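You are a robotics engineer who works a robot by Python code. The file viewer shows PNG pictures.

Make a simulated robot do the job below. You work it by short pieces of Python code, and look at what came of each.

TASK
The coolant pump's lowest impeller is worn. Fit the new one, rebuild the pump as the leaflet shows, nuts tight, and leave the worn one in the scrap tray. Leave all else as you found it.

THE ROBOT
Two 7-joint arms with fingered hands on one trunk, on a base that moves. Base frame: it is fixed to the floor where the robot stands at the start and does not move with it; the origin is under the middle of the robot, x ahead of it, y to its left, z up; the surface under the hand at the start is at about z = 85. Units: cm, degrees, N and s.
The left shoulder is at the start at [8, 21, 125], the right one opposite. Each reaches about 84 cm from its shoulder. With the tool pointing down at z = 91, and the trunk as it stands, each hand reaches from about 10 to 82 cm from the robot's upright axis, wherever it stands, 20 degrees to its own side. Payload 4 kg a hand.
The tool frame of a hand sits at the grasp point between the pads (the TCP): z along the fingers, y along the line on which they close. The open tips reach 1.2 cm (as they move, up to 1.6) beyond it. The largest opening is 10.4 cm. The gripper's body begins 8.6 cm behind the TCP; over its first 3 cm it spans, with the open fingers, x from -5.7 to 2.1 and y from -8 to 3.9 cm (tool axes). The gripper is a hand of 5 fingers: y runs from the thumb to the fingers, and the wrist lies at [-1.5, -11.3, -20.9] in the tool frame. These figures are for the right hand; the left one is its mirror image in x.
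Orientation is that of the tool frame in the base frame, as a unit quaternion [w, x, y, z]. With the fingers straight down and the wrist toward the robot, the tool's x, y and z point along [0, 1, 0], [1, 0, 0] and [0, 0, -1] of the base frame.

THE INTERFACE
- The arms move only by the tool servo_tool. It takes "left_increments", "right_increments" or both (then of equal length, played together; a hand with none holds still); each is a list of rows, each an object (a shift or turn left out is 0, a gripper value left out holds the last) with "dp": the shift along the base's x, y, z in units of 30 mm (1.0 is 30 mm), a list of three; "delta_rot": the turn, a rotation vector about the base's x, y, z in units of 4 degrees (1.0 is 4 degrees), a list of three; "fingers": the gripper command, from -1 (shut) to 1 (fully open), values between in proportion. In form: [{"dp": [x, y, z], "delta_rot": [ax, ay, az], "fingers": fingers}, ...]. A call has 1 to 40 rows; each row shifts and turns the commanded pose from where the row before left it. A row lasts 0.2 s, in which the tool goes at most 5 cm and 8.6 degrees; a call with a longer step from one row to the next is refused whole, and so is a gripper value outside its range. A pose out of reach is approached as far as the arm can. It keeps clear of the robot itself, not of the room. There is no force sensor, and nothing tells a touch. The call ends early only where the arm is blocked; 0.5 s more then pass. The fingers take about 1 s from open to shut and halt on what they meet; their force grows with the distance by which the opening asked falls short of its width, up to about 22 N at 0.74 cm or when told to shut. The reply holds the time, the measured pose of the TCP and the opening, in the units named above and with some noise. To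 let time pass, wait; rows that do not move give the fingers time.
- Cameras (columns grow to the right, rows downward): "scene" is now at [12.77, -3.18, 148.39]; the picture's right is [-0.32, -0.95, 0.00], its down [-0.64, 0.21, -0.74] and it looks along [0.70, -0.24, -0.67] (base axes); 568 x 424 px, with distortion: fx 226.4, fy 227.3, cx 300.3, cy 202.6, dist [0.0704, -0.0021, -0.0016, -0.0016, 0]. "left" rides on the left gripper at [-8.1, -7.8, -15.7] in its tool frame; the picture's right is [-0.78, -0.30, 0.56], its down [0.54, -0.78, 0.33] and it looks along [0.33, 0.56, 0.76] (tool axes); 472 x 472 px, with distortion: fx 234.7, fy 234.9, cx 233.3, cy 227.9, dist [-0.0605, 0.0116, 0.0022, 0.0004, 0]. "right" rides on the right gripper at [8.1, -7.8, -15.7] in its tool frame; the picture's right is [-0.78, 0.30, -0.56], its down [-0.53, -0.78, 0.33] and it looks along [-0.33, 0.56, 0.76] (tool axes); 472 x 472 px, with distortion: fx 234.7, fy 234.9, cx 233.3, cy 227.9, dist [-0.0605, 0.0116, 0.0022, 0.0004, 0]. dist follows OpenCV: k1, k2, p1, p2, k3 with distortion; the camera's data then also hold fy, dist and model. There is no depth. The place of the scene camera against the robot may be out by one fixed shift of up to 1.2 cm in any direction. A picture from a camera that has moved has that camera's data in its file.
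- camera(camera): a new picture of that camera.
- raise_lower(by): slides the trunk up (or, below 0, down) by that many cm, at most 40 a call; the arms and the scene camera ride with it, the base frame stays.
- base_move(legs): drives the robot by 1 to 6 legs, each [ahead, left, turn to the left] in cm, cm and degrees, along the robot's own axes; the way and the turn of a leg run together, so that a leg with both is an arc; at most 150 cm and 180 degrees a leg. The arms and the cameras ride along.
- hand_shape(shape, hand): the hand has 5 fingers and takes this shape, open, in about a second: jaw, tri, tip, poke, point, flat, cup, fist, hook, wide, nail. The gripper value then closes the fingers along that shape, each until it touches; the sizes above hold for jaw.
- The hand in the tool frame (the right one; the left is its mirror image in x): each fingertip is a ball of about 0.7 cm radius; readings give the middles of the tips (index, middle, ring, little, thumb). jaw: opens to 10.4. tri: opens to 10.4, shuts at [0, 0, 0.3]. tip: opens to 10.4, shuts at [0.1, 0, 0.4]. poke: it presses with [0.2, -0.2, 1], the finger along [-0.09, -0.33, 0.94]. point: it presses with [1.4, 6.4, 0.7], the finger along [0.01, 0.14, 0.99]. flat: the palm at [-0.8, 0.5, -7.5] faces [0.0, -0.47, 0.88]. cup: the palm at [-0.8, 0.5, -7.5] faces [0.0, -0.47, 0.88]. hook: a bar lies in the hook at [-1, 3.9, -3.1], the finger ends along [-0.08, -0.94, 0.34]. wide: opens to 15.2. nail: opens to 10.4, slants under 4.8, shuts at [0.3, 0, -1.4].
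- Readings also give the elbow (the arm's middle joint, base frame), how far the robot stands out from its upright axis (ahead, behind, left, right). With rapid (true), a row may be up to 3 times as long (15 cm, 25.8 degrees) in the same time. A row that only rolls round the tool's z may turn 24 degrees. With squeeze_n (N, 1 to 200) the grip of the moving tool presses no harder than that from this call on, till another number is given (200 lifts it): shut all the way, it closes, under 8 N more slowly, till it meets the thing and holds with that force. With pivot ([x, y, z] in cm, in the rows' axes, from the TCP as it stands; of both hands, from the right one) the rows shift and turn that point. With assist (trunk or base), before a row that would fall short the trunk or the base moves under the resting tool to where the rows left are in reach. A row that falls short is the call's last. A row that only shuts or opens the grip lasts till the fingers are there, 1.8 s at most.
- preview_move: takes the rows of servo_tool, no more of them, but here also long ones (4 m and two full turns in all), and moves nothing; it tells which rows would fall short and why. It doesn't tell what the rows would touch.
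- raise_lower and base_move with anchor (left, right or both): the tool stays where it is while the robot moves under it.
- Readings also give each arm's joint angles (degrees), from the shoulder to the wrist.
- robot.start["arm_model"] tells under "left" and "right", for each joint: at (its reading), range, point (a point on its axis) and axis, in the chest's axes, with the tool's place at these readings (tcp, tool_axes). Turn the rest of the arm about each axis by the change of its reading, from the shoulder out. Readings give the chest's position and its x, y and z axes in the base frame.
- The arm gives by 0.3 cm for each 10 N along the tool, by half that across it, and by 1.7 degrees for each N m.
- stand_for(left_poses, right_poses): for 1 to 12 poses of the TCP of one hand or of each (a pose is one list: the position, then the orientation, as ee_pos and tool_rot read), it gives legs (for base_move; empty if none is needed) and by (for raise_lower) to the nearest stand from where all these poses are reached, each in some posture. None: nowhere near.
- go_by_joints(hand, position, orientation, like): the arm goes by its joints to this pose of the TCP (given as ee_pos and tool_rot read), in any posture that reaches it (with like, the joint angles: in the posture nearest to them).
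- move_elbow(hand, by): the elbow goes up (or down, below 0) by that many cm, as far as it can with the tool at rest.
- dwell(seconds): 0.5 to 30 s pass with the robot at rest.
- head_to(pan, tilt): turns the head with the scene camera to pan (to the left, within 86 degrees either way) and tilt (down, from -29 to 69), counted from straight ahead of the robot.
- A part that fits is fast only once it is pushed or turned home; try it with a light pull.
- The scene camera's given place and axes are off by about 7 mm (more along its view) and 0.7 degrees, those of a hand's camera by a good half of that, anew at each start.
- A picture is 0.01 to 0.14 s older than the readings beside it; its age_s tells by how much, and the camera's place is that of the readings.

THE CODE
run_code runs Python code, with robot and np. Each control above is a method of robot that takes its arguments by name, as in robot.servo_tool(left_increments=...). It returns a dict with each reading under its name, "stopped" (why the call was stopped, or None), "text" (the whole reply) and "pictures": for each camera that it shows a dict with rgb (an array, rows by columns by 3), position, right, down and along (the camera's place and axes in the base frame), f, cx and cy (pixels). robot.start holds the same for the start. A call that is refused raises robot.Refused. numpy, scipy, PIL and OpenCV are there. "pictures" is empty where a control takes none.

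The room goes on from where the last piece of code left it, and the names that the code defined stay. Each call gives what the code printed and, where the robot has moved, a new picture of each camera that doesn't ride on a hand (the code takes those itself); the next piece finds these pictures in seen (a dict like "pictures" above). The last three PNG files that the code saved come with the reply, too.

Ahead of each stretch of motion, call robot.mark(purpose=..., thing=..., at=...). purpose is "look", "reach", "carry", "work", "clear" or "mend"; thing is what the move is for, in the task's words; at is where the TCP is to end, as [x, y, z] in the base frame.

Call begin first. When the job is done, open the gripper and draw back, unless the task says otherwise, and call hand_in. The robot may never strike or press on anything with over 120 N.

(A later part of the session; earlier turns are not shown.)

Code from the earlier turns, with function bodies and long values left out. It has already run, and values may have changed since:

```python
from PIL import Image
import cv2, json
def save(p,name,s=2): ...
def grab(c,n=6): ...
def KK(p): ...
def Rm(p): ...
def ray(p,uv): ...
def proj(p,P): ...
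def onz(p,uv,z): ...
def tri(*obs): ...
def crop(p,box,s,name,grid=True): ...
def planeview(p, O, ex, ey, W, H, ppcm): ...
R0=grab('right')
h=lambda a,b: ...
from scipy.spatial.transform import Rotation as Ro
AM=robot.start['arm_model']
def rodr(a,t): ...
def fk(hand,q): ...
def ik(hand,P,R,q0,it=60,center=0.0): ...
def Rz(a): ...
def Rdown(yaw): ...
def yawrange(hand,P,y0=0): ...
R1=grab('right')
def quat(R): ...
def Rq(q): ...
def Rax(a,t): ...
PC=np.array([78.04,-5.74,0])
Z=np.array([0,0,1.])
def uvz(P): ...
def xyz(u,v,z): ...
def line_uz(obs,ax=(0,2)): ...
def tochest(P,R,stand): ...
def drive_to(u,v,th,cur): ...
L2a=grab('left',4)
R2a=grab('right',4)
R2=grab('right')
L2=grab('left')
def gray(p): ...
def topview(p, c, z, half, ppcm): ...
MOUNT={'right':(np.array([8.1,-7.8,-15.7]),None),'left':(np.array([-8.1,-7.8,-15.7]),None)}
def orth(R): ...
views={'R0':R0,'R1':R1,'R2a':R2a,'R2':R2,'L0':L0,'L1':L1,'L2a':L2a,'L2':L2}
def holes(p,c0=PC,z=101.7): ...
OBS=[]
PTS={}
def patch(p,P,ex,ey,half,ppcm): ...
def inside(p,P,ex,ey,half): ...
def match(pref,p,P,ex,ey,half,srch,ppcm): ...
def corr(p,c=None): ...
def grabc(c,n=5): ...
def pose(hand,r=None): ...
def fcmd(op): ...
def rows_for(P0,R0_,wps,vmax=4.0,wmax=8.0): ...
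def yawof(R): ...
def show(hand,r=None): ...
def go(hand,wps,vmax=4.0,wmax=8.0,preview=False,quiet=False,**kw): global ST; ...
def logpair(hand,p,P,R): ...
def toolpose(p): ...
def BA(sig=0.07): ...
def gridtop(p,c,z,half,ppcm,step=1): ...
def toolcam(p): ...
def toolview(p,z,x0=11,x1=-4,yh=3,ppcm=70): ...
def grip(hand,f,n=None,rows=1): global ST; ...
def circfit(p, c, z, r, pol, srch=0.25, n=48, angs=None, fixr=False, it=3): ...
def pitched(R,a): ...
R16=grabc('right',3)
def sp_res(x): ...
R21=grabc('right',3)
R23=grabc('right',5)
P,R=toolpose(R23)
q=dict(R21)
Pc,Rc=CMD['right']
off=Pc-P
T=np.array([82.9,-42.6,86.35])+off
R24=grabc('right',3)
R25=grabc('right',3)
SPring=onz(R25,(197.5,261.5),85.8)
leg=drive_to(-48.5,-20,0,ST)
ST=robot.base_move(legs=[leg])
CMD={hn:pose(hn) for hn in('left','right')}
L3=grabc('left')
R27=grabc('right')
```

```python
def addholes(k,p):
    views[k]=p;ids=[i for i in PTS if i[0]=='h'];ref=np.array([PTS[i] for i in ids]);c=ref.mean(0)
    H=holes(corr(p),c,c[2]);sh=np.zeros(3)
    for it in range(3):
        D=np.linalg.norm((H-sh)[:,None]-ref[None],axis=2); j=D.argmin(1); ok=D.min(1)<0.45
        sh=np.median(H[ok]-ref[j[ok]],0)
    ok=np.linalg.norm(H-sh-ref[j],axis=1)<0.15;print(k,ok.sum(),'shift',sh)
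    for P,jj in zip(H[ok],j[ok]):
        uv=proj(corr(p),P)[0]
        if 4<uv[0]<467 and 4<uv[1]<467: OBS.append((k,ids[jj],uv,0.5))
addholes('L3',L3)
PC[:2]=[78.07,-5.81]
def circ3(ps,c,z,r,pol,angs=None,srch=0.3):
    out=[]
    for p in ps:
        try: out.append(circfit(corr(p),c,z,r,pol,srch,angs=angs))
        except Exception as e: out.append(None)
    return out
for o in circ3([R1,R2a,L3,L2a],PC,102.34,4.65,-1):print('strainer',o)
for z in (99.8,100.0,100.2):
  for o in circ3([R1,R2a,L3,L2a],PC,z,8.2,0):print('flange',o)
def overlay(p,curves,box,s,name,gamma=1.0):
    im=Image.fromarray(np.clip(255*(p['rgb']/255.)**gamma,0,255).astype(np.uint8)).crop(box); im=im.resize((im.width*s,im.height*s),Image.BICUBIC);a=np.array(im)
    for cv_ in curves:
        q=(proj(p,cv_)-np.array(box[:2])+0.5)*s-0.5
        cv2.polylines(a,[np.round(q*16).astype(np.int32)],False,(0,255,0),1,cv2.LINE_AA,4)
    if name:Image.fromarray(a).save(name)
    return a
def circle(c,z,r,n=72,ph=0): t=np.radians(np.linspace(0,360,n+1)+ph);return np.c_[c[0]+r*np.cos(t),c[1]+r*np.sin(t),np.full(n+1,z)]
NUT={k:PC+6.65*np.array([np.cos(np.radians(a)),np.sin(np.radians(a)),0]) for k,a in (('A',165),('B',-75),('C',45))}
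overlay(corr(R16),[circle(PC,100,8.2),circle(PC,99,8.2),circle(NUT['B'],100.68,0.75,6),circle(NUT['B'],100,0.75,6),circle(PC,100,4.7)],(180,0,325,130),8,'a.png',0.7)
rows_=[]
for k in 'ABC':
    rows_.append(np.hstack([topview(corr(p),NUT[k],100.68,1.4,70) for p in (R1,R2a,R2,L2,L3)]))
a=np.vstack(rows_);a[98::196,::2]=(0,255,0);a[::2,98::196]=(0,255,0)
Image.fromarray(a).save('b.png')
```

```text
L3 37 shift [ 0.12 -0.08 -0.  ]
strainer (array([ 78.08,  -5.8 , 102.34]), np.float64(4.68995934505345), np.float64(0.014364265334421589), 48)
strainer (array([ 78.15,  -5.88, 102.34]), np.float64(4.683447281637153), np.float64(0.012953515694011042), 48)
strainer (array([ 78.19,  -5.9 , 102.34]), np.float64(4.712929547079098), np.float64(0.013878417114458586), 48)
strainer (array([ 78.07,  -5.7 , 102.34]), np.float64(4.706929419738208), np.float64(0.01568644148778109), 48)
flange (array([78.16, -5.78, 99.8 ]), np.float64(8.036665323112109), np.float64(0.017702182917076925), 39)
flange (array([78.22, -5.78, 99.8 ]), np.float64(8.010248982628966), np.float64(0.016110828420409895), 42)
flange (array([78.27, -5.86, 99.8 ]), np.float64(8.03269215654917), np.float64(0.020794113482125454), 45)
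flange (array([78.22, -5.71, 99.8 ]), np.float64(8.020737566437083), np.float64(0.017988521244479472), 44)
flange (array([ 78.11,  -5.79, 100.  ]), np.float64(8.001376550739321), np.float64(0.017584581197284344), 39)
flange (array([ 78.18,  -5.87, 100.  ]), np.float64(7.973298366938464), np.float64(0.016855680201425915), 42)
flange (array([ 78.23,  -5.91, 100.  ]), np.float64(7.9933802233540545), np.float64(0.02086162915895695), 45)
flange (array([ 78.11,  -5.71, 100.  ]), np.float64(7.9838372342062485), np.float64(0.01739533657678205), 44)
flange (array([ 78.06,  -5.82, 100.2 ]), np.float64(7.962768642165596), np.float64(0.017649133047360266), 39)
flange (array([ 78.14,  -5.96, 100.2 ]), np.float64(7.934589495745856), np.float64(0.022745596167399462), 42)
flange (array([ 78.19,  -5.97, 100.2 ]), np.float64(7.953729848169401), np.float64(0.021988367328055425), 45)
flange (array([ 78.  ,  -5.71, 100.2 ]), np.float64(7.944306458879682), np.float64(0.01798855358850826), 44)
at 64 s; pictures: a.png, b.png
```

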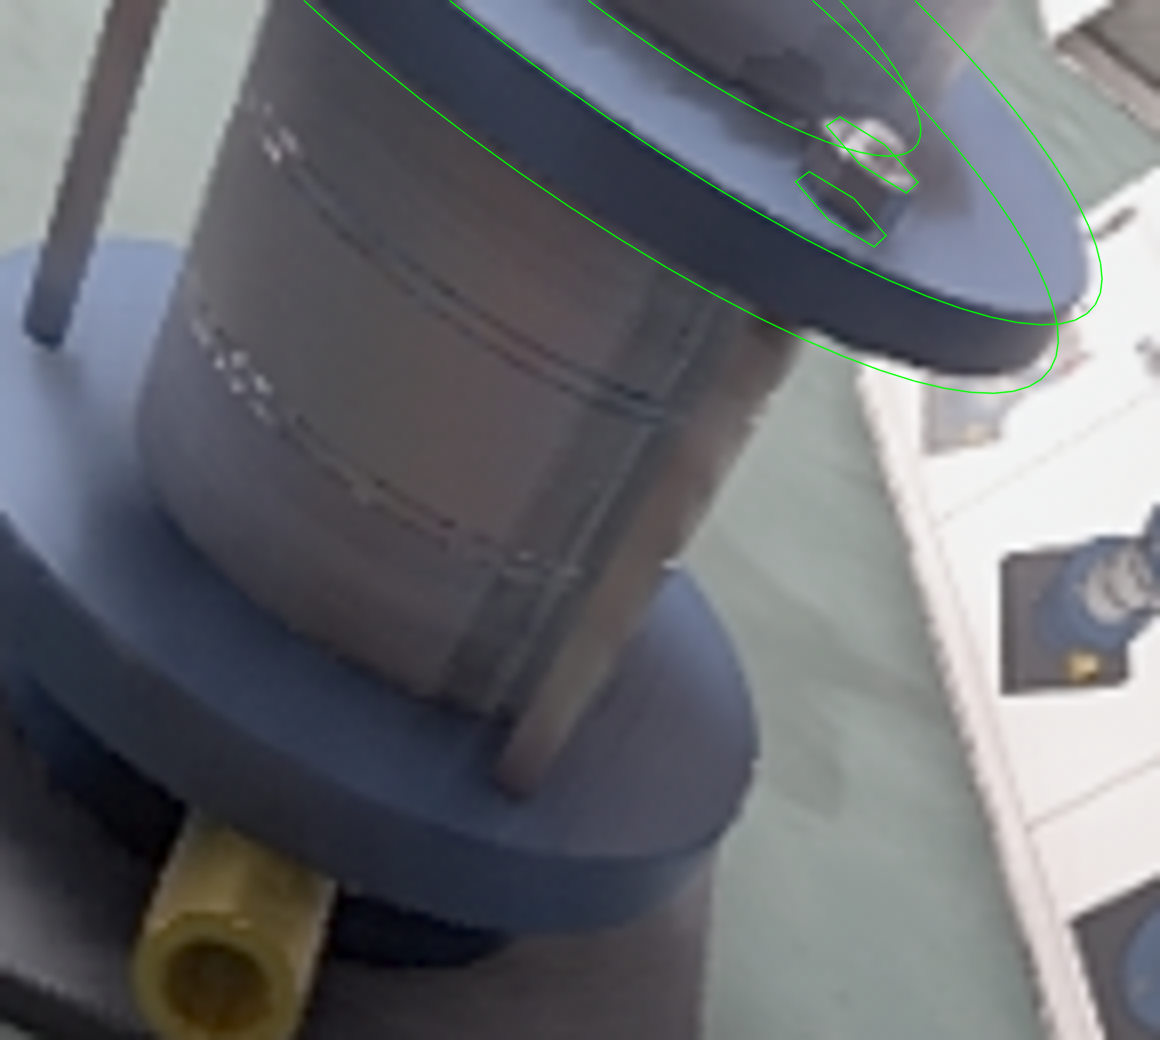

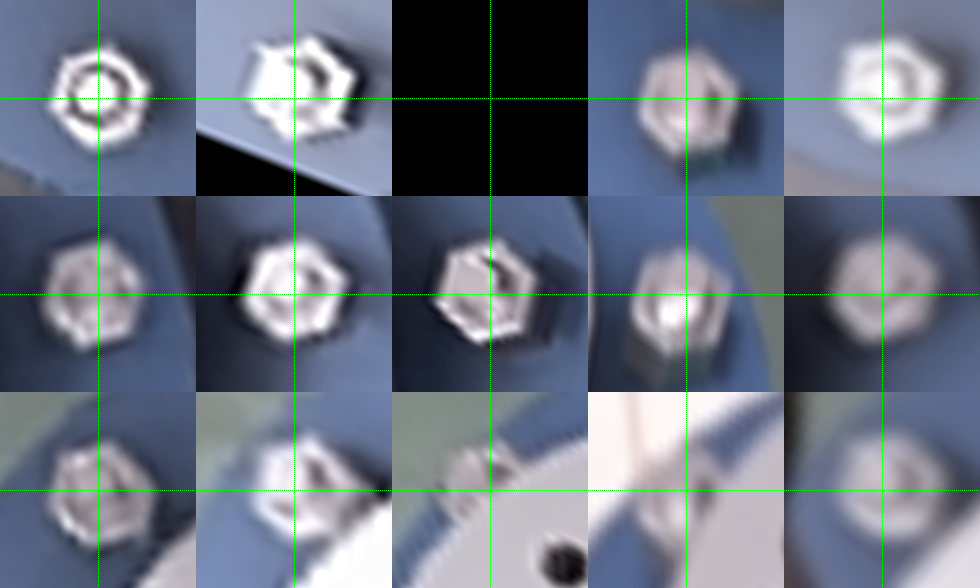

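```python
PC[:2]=[78.13,-5.85];ZF=100.02
NUT={k:PC+6.6*np.array([np.cos(np.radians(a)),np.sin(np.radians(a)),0]) for k,a in (('A',165),('B',-75),('C',45))}
def tilted(yaw_b,fwd=0,pitch=0):
    return pitched(Rdown(yaw_b-15)@Ro.from_euler('x',-fwd,degrees=True).as_matrix(),pitch)
print(tilted(0,20)[:,2])
def campic(hand,P,R):
    t,Rr=MOUNT[hand];Rc=R@Rr;p=dict(R0);p['position']=P+R@t;p['right'],p['down'],p['along']=Rc.T;return p
def ikw(hand,P,R,q0=None,center=0.1):
    Rc=np.array(ST['chest axes']).T;c=np.array(ST['chest position'])
    q,e,pts=ik(hand,Rc.T@(P-c),Rc.T@R,ST[hand+'_joint angles'] if q0 is None else q0,200,center)
    return np.round(q),round(e,2),uvz(c+Rc@pts[3]),uvz(c+Rc@pts[5])
Ro_=tilted(48,24,0);C=xyz(-11,-27,109);Po=C-Ro_@MOUNT['right'][0]
print(uvz(Po),proj(campic('right',Po,Ro_),[xyz(0,0,96),xyz(0,0,104),xyz(0,0,87),xyz(-6.6,0,101),xyz(3.3,-5.7,101)]))
print(ikw('right',Po,Ro_),ikw('right',Po,Ro_,[-30,10,30,100,0,-70,0]))
go('right',[(Po,Ro_,-0.8)],preview=True)
Pl=NUT['B']+[0,0,106];Rl=tilted(30)
print(ikw('left',Pl,Rl),ikw('left',Pl,Rl,[-30,10,30,100,0,-70,0]))
go('left',[(Pl,Rl,-0.8)],preview=True)
```

```text
[ 0.33 -0.09 -0.94]
[  4.06 -22.38  97.83] [[102.05 111.78]
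 [133.62  41.98]
 [ 76.73 171.16]
 [ 42.24  29.21]
 [167.2  114.19]]
(array([-61.,  59., 104.,  93.,   4., -82., -98.]), np.float64(0.01), array([-29.62, -17.6 , 116.93]), array([ -7.46, -37.41, 112.33])) (array([-26.,  14.,  23.,  93.,  39., -63., -51.]), np.float64(0.0), array([-35.78, -38.28, 102.27]), array([ -7.46, -37.42, 112.33]))
10 every row is in reach
right fingertips at the last pose, as now bent (base frame): [[77.5, -26.8, 98.3], [78.4, -28.1, 98.3], [75.1, -32.2, 102.6], [75.4, -33.4, 103.2], [74.6, -29.6, 96.7]]
(array([-54.,  42.,  49., 100., -49., -89.,  16.]), np.float64(0.01), array([-30.55, -15.66, 108.71]), array([ -7.28, -10.09, 126.91])) (array([-55.,  43.,  50., 100., -50., -88.,  15.]), np.float64(0.01), array([-30.65, -16.13, 109.  ]), array([ -7.28, -10.09, 126.91]))
5 every row is in reach
left fingertips at the last pose, as now bent (base frame): [[85.5, -11.3, 105.9], [85.1, -9.7, 105.8], [84.8, -8.0, 106.2], [84.1, -6.6, 108.1], [74.0, -13.8, 106.0]]
at 64 s; pictures: scene
```

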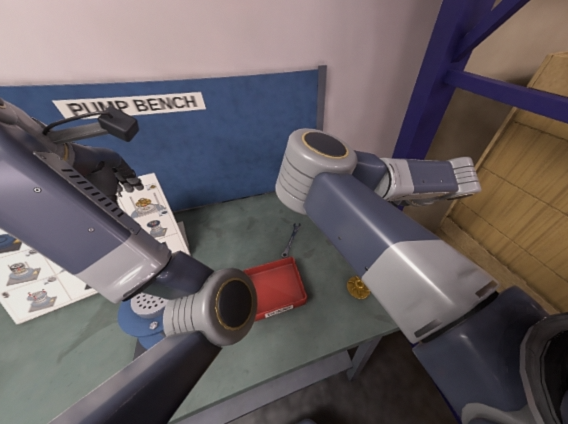

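```python
def fkw(hand,q):
    Rc=np.array(ST['chest axes']).T;c=np.array(ST['chest position']);p,R,pts,_=fk(hand,q);return c+Rc@p,Rc@R,c+pts@Rc.T
def postures(hand,P,R,n=24):
    rs=np.random.RandomState(1);out=[];rg=np.array(AM[hand]['range'])
    for i in range(n):
        q0=rs.uniform(rg[:,0]*0.6,rg[:,1]*0.6);q0[3]=90;q0[5]=-60
        q,e,el,w=ikw(hand,P,R,q0,0.0)
        if e<0.1: out.append((el[1],q,el,np.min(np.minimum(q-rg[:,0],rg[:,1]-q))))
    out.sort(key=lambda a:a[0])
    for o in out:print(o[1],o[2],o[3])
Ro_=tilted(52,32,0);C=xyz(-11,-27,109.5);Po=C-Ro_@MOUNT['right'][0]
print(uvz(Po),proj(campic('right',Po,Ro_),[xyz(0,0,96),xyz(0,0,104),xyz(0,0,87),xyz(-6.6,0,101),xyz(3.3,-5.7,101)]))
postures('right',Po,Ro_,14);print();postures('left',Pl,Rl,14)
```

```text
[  4.58 -20.22 100.32] [[ 97.22 156.08]
 [129.99  95.17]
 [ 68.75 211.72]
 [ 46.01  85.06]
 [159.55 158.56]]
[ 50.  49. -96.  92.  67. -19. -19.] [-26.82 -60.08 112.47] 51.0
[ 50.  36. -83.  92.  66. -31. -32.] [-30.27 -55.96 107.48] 55.0
[ 44.  26. -67.  92.  62. -41. -40.] [-32.64 -51.21 104.44] 55.0
[ 29.  17. -43.  92.  57. -49. -47.] [-34.24 -46.19 102.76] 55.0
[ 26.  17. -40.  92.  57. -50. -48.] [-34.35 -45.72 102.67] 55.0
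[ 21.  16. -34.  92.  56. -51. -49.] [-34.55 -44.78 102.5 ] 55.0
[ -7.  14.   1.  92.  52. -57. -55.] [-35.22 -40.71 102.2 ] 55.0
[ -7.  14.   1.  92.  52. -58. -55.] [-35.23 -40.67 102.2 ] 55.0
[-15.  14.  11.  92.  51. -59. -56.] [-35.33 -39.61 102.23] 55.0
[-17.  14.  13.  92.  50. -59. -56.] [-35.36 -39.34 102.24] 55.0
[-24.  15.  22.  92.  49. -61. -58.] [-35.43 -38.34 102.32] 54.0
[-33.  16.  33.  92.  48. -63. -60.] [-35.5  -36.91 102.49] 52.0
[-33.  16.  33.  92.  48. -63. -60.] [-35.5  -36.84 102.5 ] 52.0
[-62.  49.  95.  92.  21. -83. -90.] [-31.72 -20.35 112.19] 32.0

[-50.  40.  43. 100. -46. -91.  18.] [-30.15 -14.   107.81] 24.0
[-47.  38.  39. 100. -44. -93.  20.] [-29.85 -12.79 107.25] 22.0
[-43.  36.  33. 100. -41. -95.  22.] [-29.46 -11.32 106.67] 20.0
[-38.  35.  25. 100. -38. -98.  25.] [-28.97  -9.47 106.1 ] 17.0
[ -23.   32.    5.  100.  -30. -102.   32.] [-27.63  -4.94 105.4 ] 13.0
[  -9.   33.  -13.  100.  -21. -106.   39.] [-26.35  -0.98 105.54] 9.0
[  -7.   33.  -15.  100.  -20. -106.   40.] [-26.16  -0.43 105.62] 9.0
[   5.   36.  -31.  100.  -12. -108.   48.] [-24.86   3.26 106.52] 7.0
[   9.   37.  -36.  100.   -9. -109.   50.] [-24.4    4.52 106.99] 6.0
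[  10.  124. -142.  100. -100.   51.  -60.] [-17.55   6.37 149.88] 0.0
[  21.   46.  -55.  100.    5. -109.   63.] [-22.3    9.74 110.03] 6.0
[ 32.  85. -96. 100.  47. -91.  99.] [-16.75  18.34 129.43] 24.0
at 64 s; pictures: none, as the robot has not moved
```

```python
ST=robot.raise_lower(by=5)
qg=ikw('right',Po,Ro_,[-7,14,1,92,52,-58,-55],0)[0];q0=np.array(ST['right_joint angles']);print(qg)
for t in np.linspace(0,1,6):
    p,R,pts=fkw('right',q0+(qg-q0)*t);print(uvz(p),uvz(pts[3]),uvz(pts[5]))
```

```text
[ -7.  11.   1.  85.  57. -52. -64.]
[  0.67 -58.12 111.61] [-11.57 -33.76 141.05] [-10.35 -62.5  132.31]
[  4.82 -68.76 116.54] [-11.66 -34.08 131.33] [ -9.92 -63.91 134.67]
[ 11.72 -68.18 122.13] [-14.73 -35.18 122.19] [ -6.88 -61.1  135.28]
[ 18.05 -56.32 120.96] [-20.41 -36.87 114.63] [ -3.25 -54.82 131.59]
[ 16.9  -38.2  111.66] [-27.99 -38.88 109.4 ] [ -2.32 -46.44 123.13]
[  4.41 -20.24 100.21] [-36.59 -40.93 106.87] [ -7.16 -37.46 111.99]
at 66 s; pictures: scene
```

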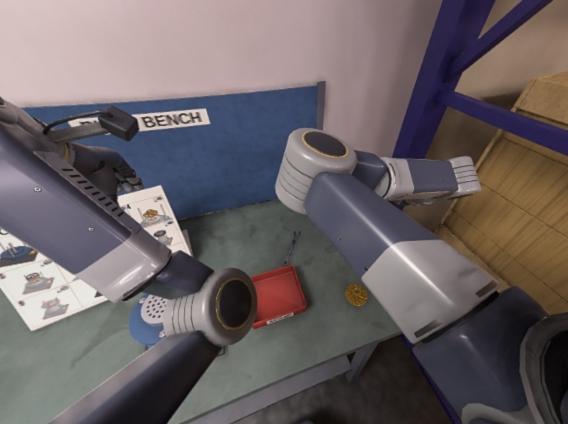

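```python
CMD={hn:pose(hn) for hn in('left','right')}
def jpath(hand,q0,qg):
    for t in np.linspace(0,1,6):
        p,R,pts=fkw(hand,np.array(q0)+(np.array(qg)-q0)*t);print('  ',uvz(p),uvz(pts[3]),uvz(pts[5]))
Pl=NUT['B']+[0,0,107]
ql=ikw('left',Pl,Rl,[-15,30,-5,95,-25,-98,35],0)[0];print(ql);jpath('left',ST['left_joint angles'],ql)
qg=ikw('right',Po,Ro_,[-40,20,45,92,45,-66,-64],0)[0];print(qg);jpath('right',q0,qg)
qm=ikw('right',Po+[-6,-8,6],Ro_,q0,0)[0];print(qm);jpath('right',qm,qg)
```

```text
[-15.  27.  -4.  98. -25. -98.  39.]
   [  2.27  -4.66 130.87] [-18.54 -17.   126.76] [ -9.09  -3.32 151.8 ]
   [  4.06  -3.72 128.09] [-18.92 -14.   122.16] [ -7.86  -5.22 148.7 ]
   [  5.36  -3.4  124.32] [-20.24 -10.81 117.99] [ -6.76  -6.89 144.57]
   [  5.88  -3.63 119.45] [-22.49  -7.66 114.37] [ -6.09  -8.24 139.56]
   [  5.3   -4.38 113.55] [-25.57  -4.75 111.38] [ -6.16  -9.25 133.89]
   [  3.27  -5.65 106.9 ] [-29.35  -2.25 109.09] [ -7.2  -10.   127.89]
[-43.  15.  46.  85.  51. -59. -70.]
   [  0.67 -58.12 111.61] [-11.57 -33.76 141.05] [-10.35 -62.5  132.31]
   [  6.12 -60.29 111.48] [-12.7  -30.51 132.05] [ -7.97 -60.17 130.73]
   [ 12.11 -56.53 112.25] [-16.58 -28.59 123.47] [ -5.27 -55.98 128.58]
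   [ 15.81 -46.42 111.24] [-22.53 -28.7  116.09] [ -3.36 -50.1  124.95]
   [ 13.82 -32.78 107.06] [-29.59 -31.19 110.56] [ -3.59 -43.44 119.39]
   [  4.71 -20.36 100.51] [-36.66 -35.99 107.37] [ -7.02 -37.56 112.16]
[ -34.   85.  128.  100.  -23. -102. -137.]
   [  1.14 -29.73 106.44] [-16.55 -23.09 135.31] [-10.61 -46.97 118.02]
   [  5.7  -38.41 104.83] [-18.43 -22.95 127.63] [ -9.21 -50.3  119.18]
   [  9.88 -41.5  106.44] [-21.73 -24.24 120.51] [ -7.16 -50.55 120.46]
   [ 12.43 -37.99 107.64] [-26.15 -26.97 114.5 ] [ -5.26 -47.8  120.3 ]
   [ 11.23 -29.74 105.8 ] [-31.28 -30.98 110.02] [ -4.76 -42.96 117.59]
   [  4.71 -20.36 100.51] [-36.66 -35.99 107.37] [ -7.02 -37.56 112.16]
at 66 s; pictures: none, as the robot has not moved
```

```python
def gj(hand,P,R,like):
    global ST
    ST=robot.go_by_joints(hand=hand,position=[float(a) for a in P],orientation=quat(R),like=[float(a) for a in like]);CMD[hand]=(np.array(P,float),R);show(hand);print('elbow',uvz(ST[hand+'_elbow']))
ST=robot.hand_shape(shape='tip',hand='left');print(ST['left_fingertips'])
gj('left',Pl,Rl,ql)
robot.mark(purpose="look",thing="pump nut",at=[float(a) for a in Po])
gj('right',Po,Ro_,qg)
L4=grabc('left');R28=grabc('right');save(L4,'a.png');save(R28,'b.png');logpair('left',L4,*pose('left'));logpair('right',R28,*pose('right'))
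```

```text
[[0.0, 5.65, 0.32], [0.81, -0.33, -4.33], [2.54, -0.68, -5.0], [3.63, -0.94, -5.51], [0.01, -5.9, 0.27]]
left t 69.5 P [ 79.86 -12.21 107.05] err [0.02 0.02 0.05] yaw 15.0 rerr [-0.16 -0.02 -0.05] open 10.17 q [-15.7, 26.4, -3.3, 98.8, -25.4, -97.6, 38.7]  
elbow [-29.73  -2.34 109.22]
right t 73.6 P [ 77.33 -26.53 100.34] err [0.01 0.03 0.02] yaw 36.8 rerr [ 0.05  0.26 -0.07] open 2.63 q [-44.5, 15.0, 47.6, 85.2, 50.5, -59.5, -69.9]  
elbow [-36.71 -35.71 107.53]
at 74 s; pictures: scene, a.png, b.png
```

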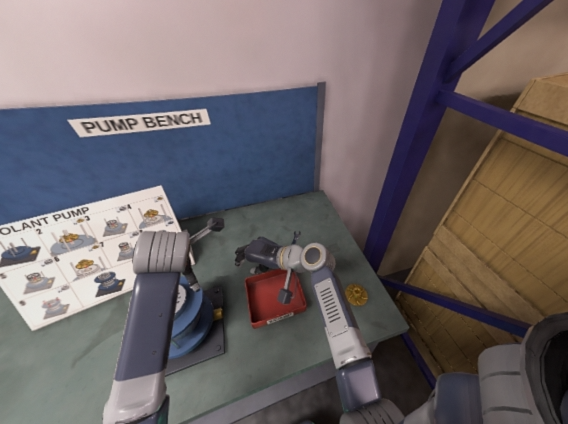

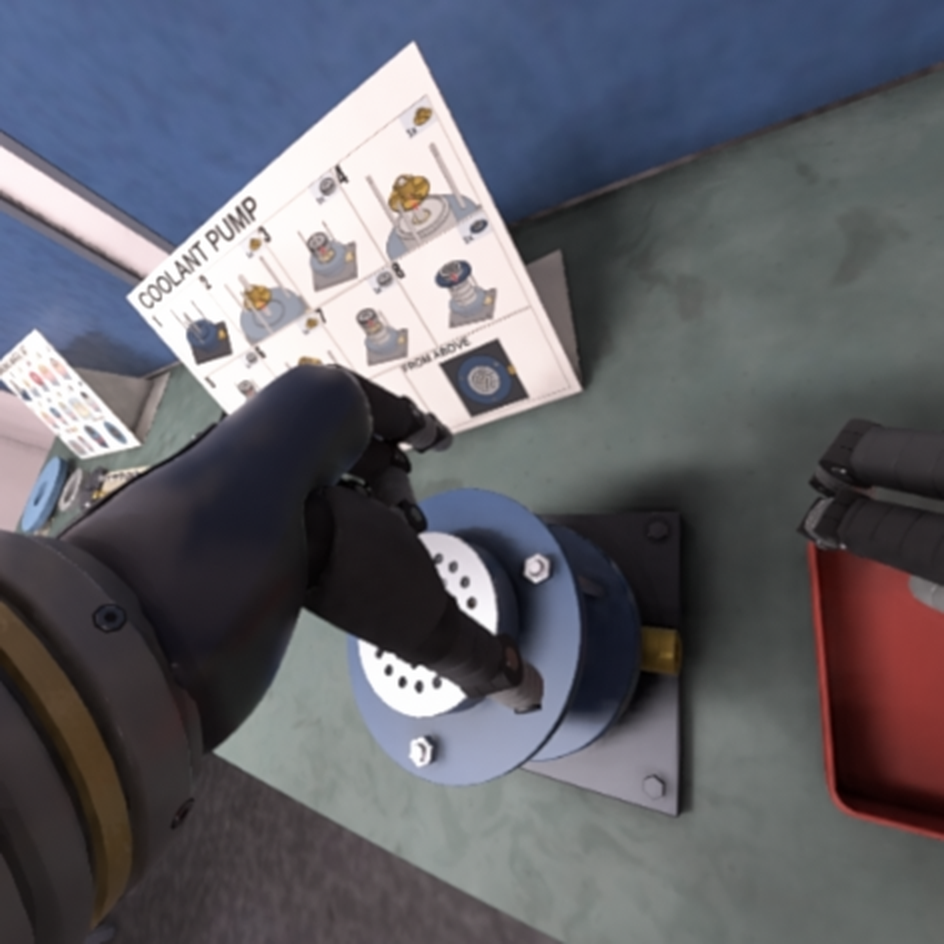

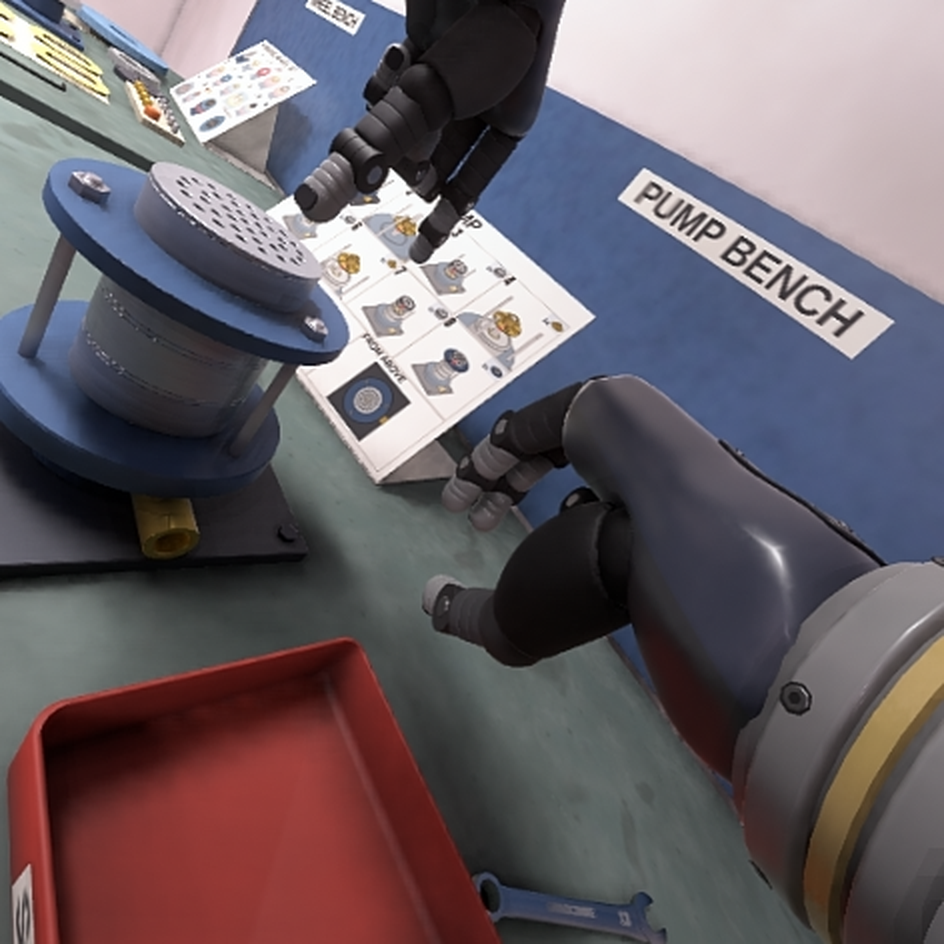

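```python
def upview(p,T,half,ppcm,curves=(),gamma=0.75,hv=None):
    T=np.array(T,float);d=T-p['position'];d/=np.linalg.norm(d);ex=np.cross(d,Z);ex/=np.linalg.norm(ex);ey=np.cross(d,ex);hv=hv or half
    O=T-half*ex-hv*ey
    a=planeview(p,O,ex,ey,2*half,2*hv,ppcm);a=np.clip(255*(a/255.)**gamma,0,255).astype(np.uint8)
    for c in curves:
        c=np.atleast_2d(c);r=c-p['position'];s=((T-p['position'])@d)/(r@d);X=p['position']+r*s[:,None]-O
        q=np.c_[X@ex,X@ey]*ppcm
        cv2.polylines(a,[np.round(q*16).astype(np.int32)],False,(0,255,0),1,cv2.LINE_AA,4)
    return a
def ball(p,C,r=0.7):
    d=C-p['position'];d/=np.linalg.norm(d);ex=np.cross(d,Z);ex/=np.linalg.norm(ex);ey=np.cross(d,ex);t=np.linspace(0,2*np.pi,40)
    return C+r*(np.cos(t)[:,None]*ex+np.sin(t)[:,None]*ey)
def tipsw(hand,pic,idx=(0,4)):
    P,R=toolpose(pic);return [P+R@np.array(ST[hand+'_fingertips'][i]) for i in idx]
def hexa(c,z,ph,r=0.75): return circle(c,z,r,6,ph)
def sv(name,*ims):
    hmax=max(i.shape[0] for i in ims);Image.fromarray(np.hstack([np.pad(i,((0,hmax-i.shape[0]),(0,4),(0,0))) for i in ims])).save(name)
robot.mark(purpose="reach",thing="pump nut",at=[79.84,-12.2,101.1])
go('left',[(NUT['B']+[0,0,105.5],Rl,fcmd(2.3),0.4),(NUT['B']+[0,0,102.6],Rl,None,1.0)])
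L5=grabc('left');R29=grabc('right');print(ST['left_fingertips'],toolpose(L5)[0]);logpair('left',L5,*pose('left'))
tp=tipsw('left',L5);T=NUT['B']+[0,0,101.5]
sv('a.png',*[upview(p,T,4,70,[ball(p,t) for t in tp]+[hexa(NUT['B'],100.68,-15),hexa(NUT['B'],ZF,-15),circle(PC,ZF,8),circle(PC,102.34,4.7)]) for p in (L5,R29)])
sv('b.png',*[upview(p,T,4,70) for p in (L5,R29)])
```

```text
left t 75.4 P [ 79.77 -12.13 102.53] err [-0.07  0.1  -0.07] yaw 15.0 rerr [-0.23 -0.11 -0.05] open 2.27 q [-15.7, 21.6, -3.3, 95.5, -25.4, -90.3, 42.2]  
[[-0.16, 1.7, 0.45], [0.99, -0.32, -4.67], [2.48, -0.76, -5.57], [3.56, -0.89, -6.17], [0.02, -1.84, 0.29]] [ 79.73 -12.17 102.54]
at 75 s; pictures: scene, a.png, b.png
```

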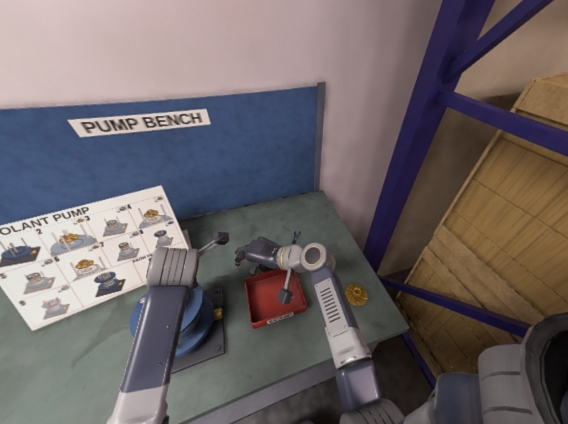

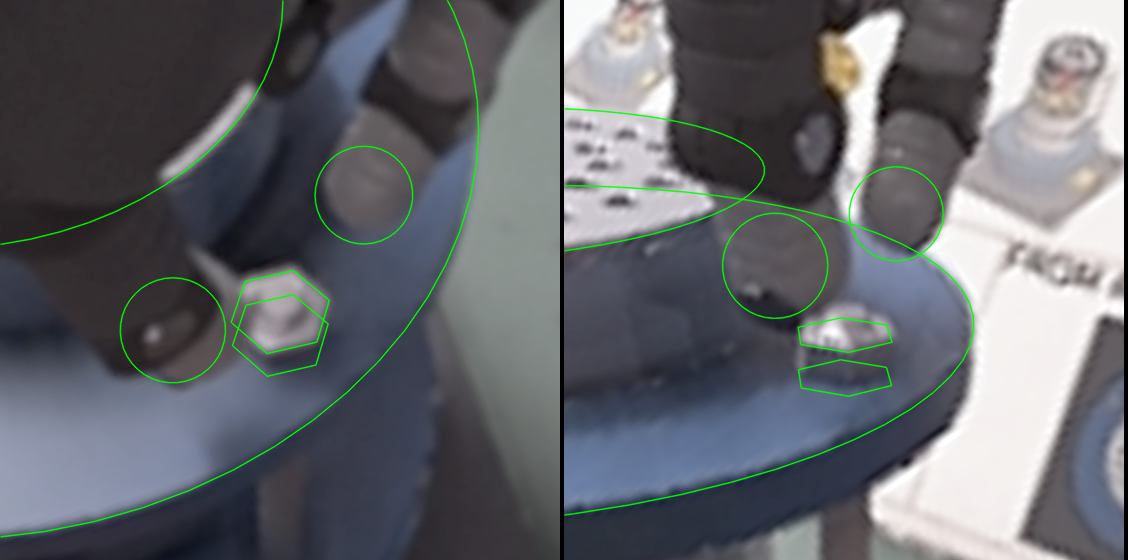

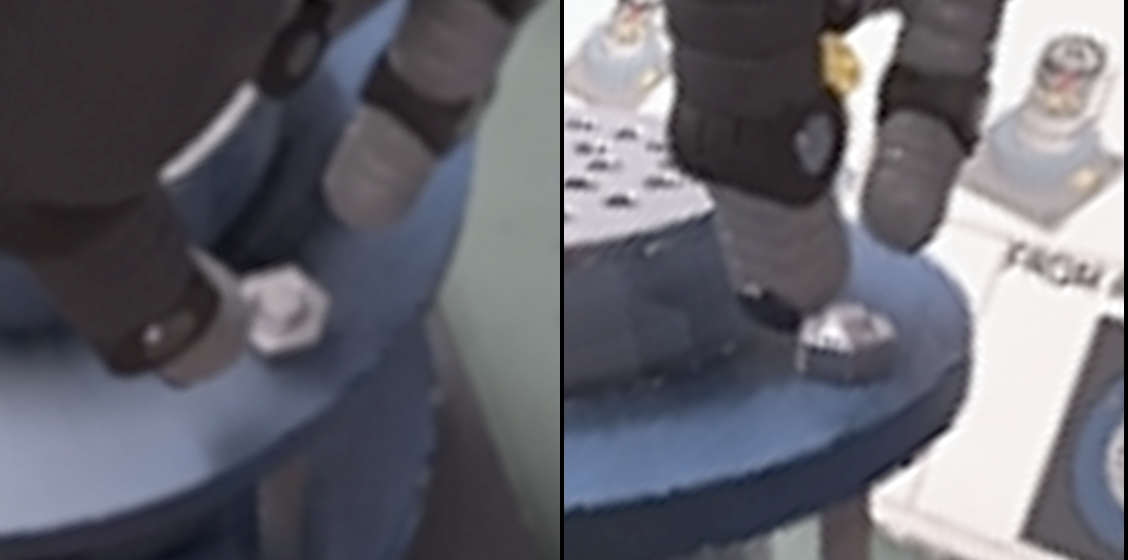

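```python
Pn=NUT['B']+[0.05,-0.05,101.0]
go('left',[(Pn,Rl,None,0.6)])
print(toolpose(grabc('left',1))[0])
grip('left',-1,200,rows=2)
L6=grabc('left',3);R30=grabc('right',3);print(toolpose(L6)[0]);T=NUT['B']+[0,0,101]
sv('a.png',*[upview(p,T,3.5,70) for p in (L6,R30)])
robot.mark(purpose="work",thing="pump nut",at=[float(a) for a in Pn])
go('left',[(Pn,tilted(30+a)) for a in (6,12,18,24,30)])
L7=grabc('left',3);R31=grabc('right',3);print(toolpose(L7)[0],ST['left_fingertips'])
sv('b.png',*[upview(p,T,3.5,70,[hexa(NUT['B'],100.68,-15,0.9)]) for p in (L7,R31)])
```

```text
left t 76.3 P [ 79.94 -12.21 101.47] err [0.05 0.07 0.47] yaw 15.1 rerr [-0.3  -0.2   0.11] open 2.23 q [-15.6, 20.6, -3.3, 93.9, -25.5, -87.9, 43.3]  
[ 79.83 -12.13 101.39]
left t 77.2 P [ 79.74 -12.23 101.44] err [-0.15  0.05  0.44] yaw 15.0 rerr [-0.27  0.21 -0.05] open 0.28 q [-15.7, 20.9, -3.3, 93.8, -25.3, -88.3, 43.1]  
[-0.12, 1.03, 0.45] [0.06, -1.5, 0.38]
[ 79.67 -12.17 101.49]
left t 78.7 P [ 80.13 -12.16 101.65] err [0.24 0.12 0.65] yaw 44.8 rerr [-0.28 -0.38 -0.18] open 0.03 q [-21.9, 29.2, -1.6, 82.4, -36.9, -102.3, 71.5]  
[ 80.01 -12.21 101.66] [[-0.19, 0.25, 0.16], [0.86, -0.27, -5.83], [2.47, -0.67, -6.42], [3.6, -0.57, -6.92], [0.25, -0.75, 0.21]]
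at 79 s; pictures: scene, a.png, b.png
```

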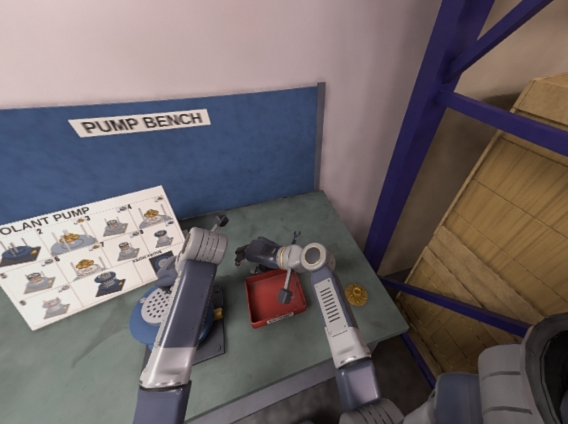

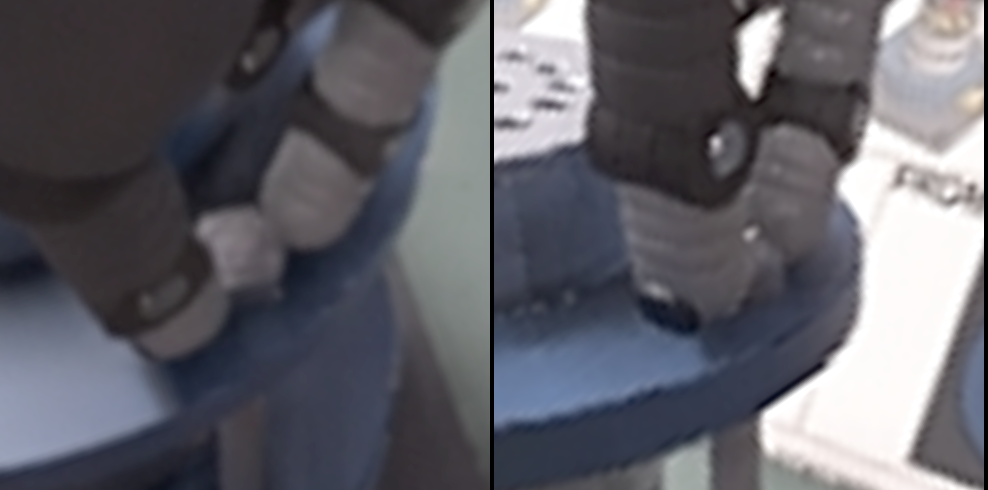

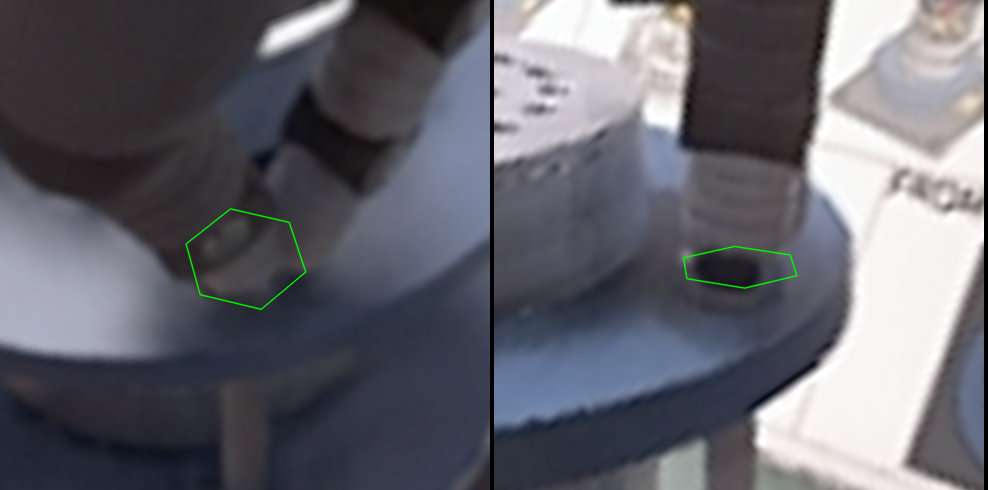

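```python
robot.mark(purpose="clear",thing="pump nut",at=[float(Pn[0]),float(Pn[1]),103])
go('left',[(Pn+[0,0,1.0],tilted(60),None,1.0),(Pn+[0,0,1.8],tilted(45),fcmd(2.6),0.4)])
L8=grabc('left',5);R32=grabc('right',5);print(toolpose(L8)[0],ST['left_fingertips'])
sv('a.png',*[topview(p,NUT['B'],100.72,1.5,140) for p in (L4,L5,L8)])
sv('b.png',*[upview(p,NUT['B']+[0,0,100.5],1.5,140) for p in (R28,R29,R32)])
```

```text
left t 79.8 P [ 79.9  -12.28 102.82] err [ 0.01 -0.    0.02] yaw 30.1 rerr [ 0.14 -0.21  0.1 ] open 2.21 q [-19.3, 26.0, -3.2, 89.8, -32.8, -97.7, 56.9]  
[ 79.81 -12.31 102.76] [[-0.09, 1.82, 0.46], [0.91, -0.41, -4.69], [2.49, -0.64, -5.71], [3.77, -0.79, -6.5], [-0.07, -2.04, 0.29]]
at 80 s; pictures: scene, a.png, b.png
```

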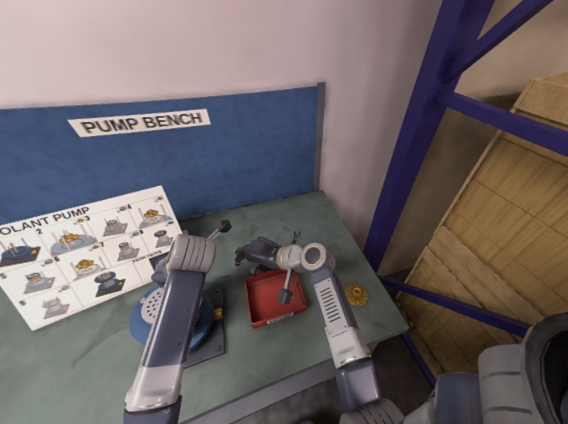

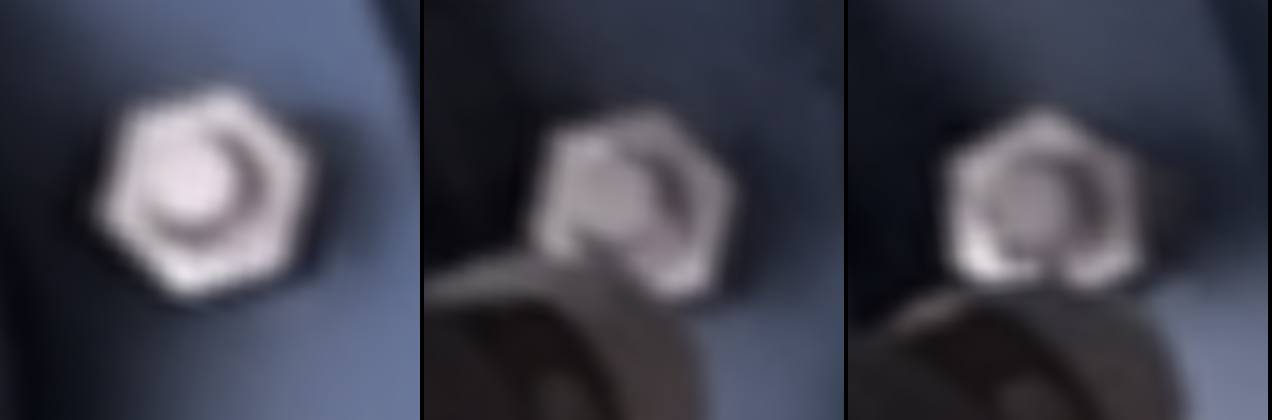

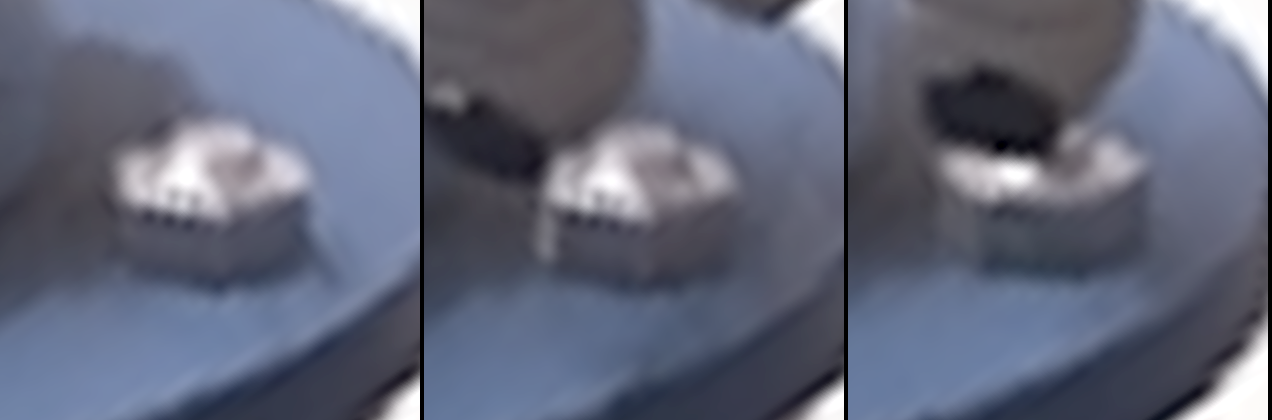

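```python
def stroke_rows(a,step=20):
    n=int(np.ceil(abs(a)/step-1e-9));return [{'delta_rot':[0,0,a/n/4]} for _ in range(n)]
def play(hand,rows,quiet=False,**kw):
    global ST
    P,R=CMD[hand]
    for i in range(0,len(rows),40):
        ST=robot.servo_tool(**{hand+'_increments':rows[i:i+40]},**kw)
        if ST['stopped']:print('STOPPED',ST['stopped']);CMD[hand]=pose(hand);return False
        for r_ in rows[i:i+40]:
            P=P+3*np.array(r_.get('dp',[0,0,0]));R=Ro.from_rotvec(np.radians(4*np.array(r_.get('delta_rot',[0,0,0]),float))).as_matrix()@R
        CMD[hand]=(P,R)
    if not quiet:show(hand)
    return True
robot.mark(purpose="work",thing="pump nut",at=[float(Pn[0]),float(Pn[1]),101.3])
Pn=NUT['B']+[0.08,-0.03,101.28]
go('left',[(Pn,tilted(45),None,0.6)])
OP=fcmd(2.05)
play('left',[{'fingers':-1}],squeeze_n=8);print(ST['left_fingertips'][0],ST['left_fingertips'][4])
play('left',stroke_rows(15));print(ST['left_fingertips'][0],ST['left_fingertips'][4])
play('left',[{'fingers':OP}]+stroke_rows(-60))
La=grabc('left',3);Ra=grabc('right',3)
play('left',[{'fingers':-1}]);print(ST['left_fingertips'][0],ST['left_fingertips'][4])
play('left',stroke_rows(60));print(ST['left_fingertips'][0],ST['left_fingertips'][4])
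Lb=grabc('left',3);Rb=grabc('right',3)
play('left',[{'fingers':OP}])
Lc=grabc('left',3);Rc_=grabc('right',3)
sv('a.png',*[topview(p,NUT['B'],100.75,1.5,120) for p in (La,Lb,Lc)])
sv('b.png',*[upview(p,NUT['B']+[0,0,101.5],3.5,60) for p in (Ra,Rb,Rc_)])
```

```text
left t 80.9 P [ 79.95 -12.21 101.49] err [0.03 0.05 0.21] yaw 30.3 rerr [ 0.04 -0.16  0.25] open 2.52 q [-19.2, 24.5, -3.0, 88.7, -32.6, -95.4, 58.2]  
left t 81.6 P [ 79.9  -12.13 101.52] err [-0.02  0.13  0.24] yaw 30.3 rerr [ 0.08 -0.31  0.25] open 1.16 q [-19.2, 24.6, -3.0, 88.7, -32.6, -95.4, 58.1]  
[-0.09, 1.4, 0.51] [0.05, -1.68, 0.29]
left t 82.4 P [ 79.87 -12.14 101.5 ] err [-0.05  0.12  0.22] yaw 45.1 rerr [-0.04 -0.11  0.08] open 0.66 q [-22.0, 29.1, -1.6, 82.3, -37.0, -102.8, 71.5]  
[-0.1, 0.77, 0.54] [0.06, -1.44, 0.11]
left t 85.3 P [ 79.97 -12.22 101.4 ] err [0.05 0.04 0.12] yaw -15.0 rerr [0.25 0.05 0.05] open 2.4 q [-7.5, 17.2, -2.0, 98.5, -5.0, -79.0, 8.0]  
left t 90.8 P [ 79.86 -12.12 101.46] err [-0.06  0.14  0.18] yaw -15.0 rerr [ 0.07 -0.09  0.05] open 1.56 q [-7.4, 17.1, -1.9, 98.6, -4.9, -78.9, 8.0]  
[0.02, 1.57, 0.56] [0.08, -1.71, 0.38]
left t 92.0 P [ 79.9  -12.2  101.46] err [-0.02  0.06  0.18] yaw 45.1 rerr [-0.09 -0.21  0.08] open 2.19 q [-22.2, 29.2, -1.5, 82.1, -37.1, -102.5, 71.8]  
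[-0.02, 1.73, 0.44] [0.1, -1.8, 0.24]
left t 93.8 P [ 79.86 -12.22 101.5 ] err [-0.06  0.04  0.22] yaw 45.1 rerr [-0.11  0.04  0.08] open 2.05 q [-22.2, 29.2, -1.5, 82.0, -37.0, -102.7, 71.8]
at 94 s; pictures: scene, a.png, b.png
```

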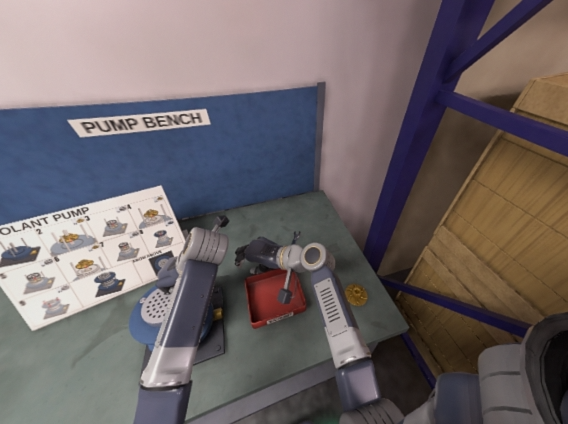

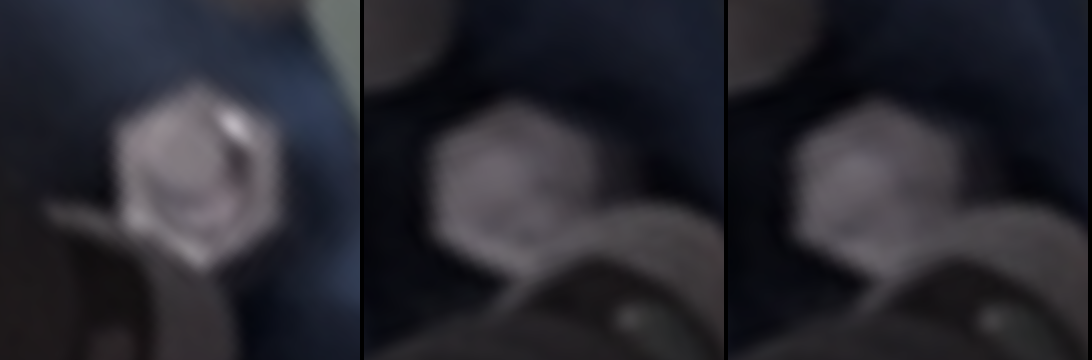

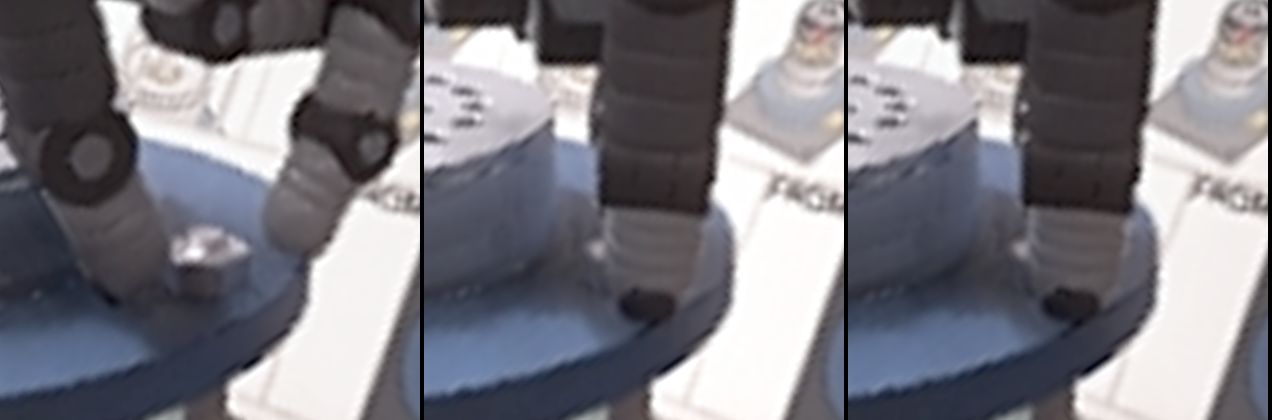

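```python
robot.mark(purpose="mend",thing="pump nut",at=[float(Pn[0]),float(Pn[1]),101])
go('left',[(Pn+[0,0,1.6],tilted(30),None,0.5)])
ST=robot.hand_shape(shape='nail',hand='left')
play('left',[{'fingers':fcmd(2.3)}],squeeze_n=200)
go('left',[(Pn+[0,0,-0.9],tilted(15),None,0.9)])
L9=grabc('left',4);R33=grabc('right',4);print(toolpose(L9)[0],ST['left_fingertips'])
tp=tipsw('left',L9);T=NUT['B']+[0,0,101.5]
sv('a.png',*[upview(p,T,4.5,70,[ball(p,t) for t in tp]) for p in (L9,R33)])
sv('b.png',*[upview(p,T,4.5,70,gamma=0.55) for p in (L9,R33)])
```

```text
left t 95.1 P [ 79.8  -12.26 102.78] err [-0.12 -0.   -0.1 ] yaw 14.8 rerr [ 0.    0.   -0.21] open 2.34 q [-16.0, 22.0, -3.1, 95.5, -25.6, -90.7, 41.7]  
left t 98.7 P [ 79.8  -12.27 102.77] err [-0.12 -0.01 -0.11] yaw 15.0 rerr [-0.07 -0.09 -0.05] open 2.28 q [-16.0, 22.0, -3.1, 95.5, -25.7, -90.8, 41.8]  
left t 99.7 P [ 79.96 -12.27 100.34] err [ 0.04 -0.01 -0.04] yaw 0.2 rerr [0.16 0.   0.16] open 2.28 q [-12.0, 17.2, -2.7, 96.2, -16.6, -80.6, 27.0]  
[ 79.67 -12.33 100.32] [[-0.21, 1.78, -1.38], [0.93, -0.41, -4.71], [2.53, -0.72, -5.46], [3.67, -0.69, -6.23], [-0.22, -2.01, -1.49]]
at 100 s; pictures: scene, a.png, b.png
```

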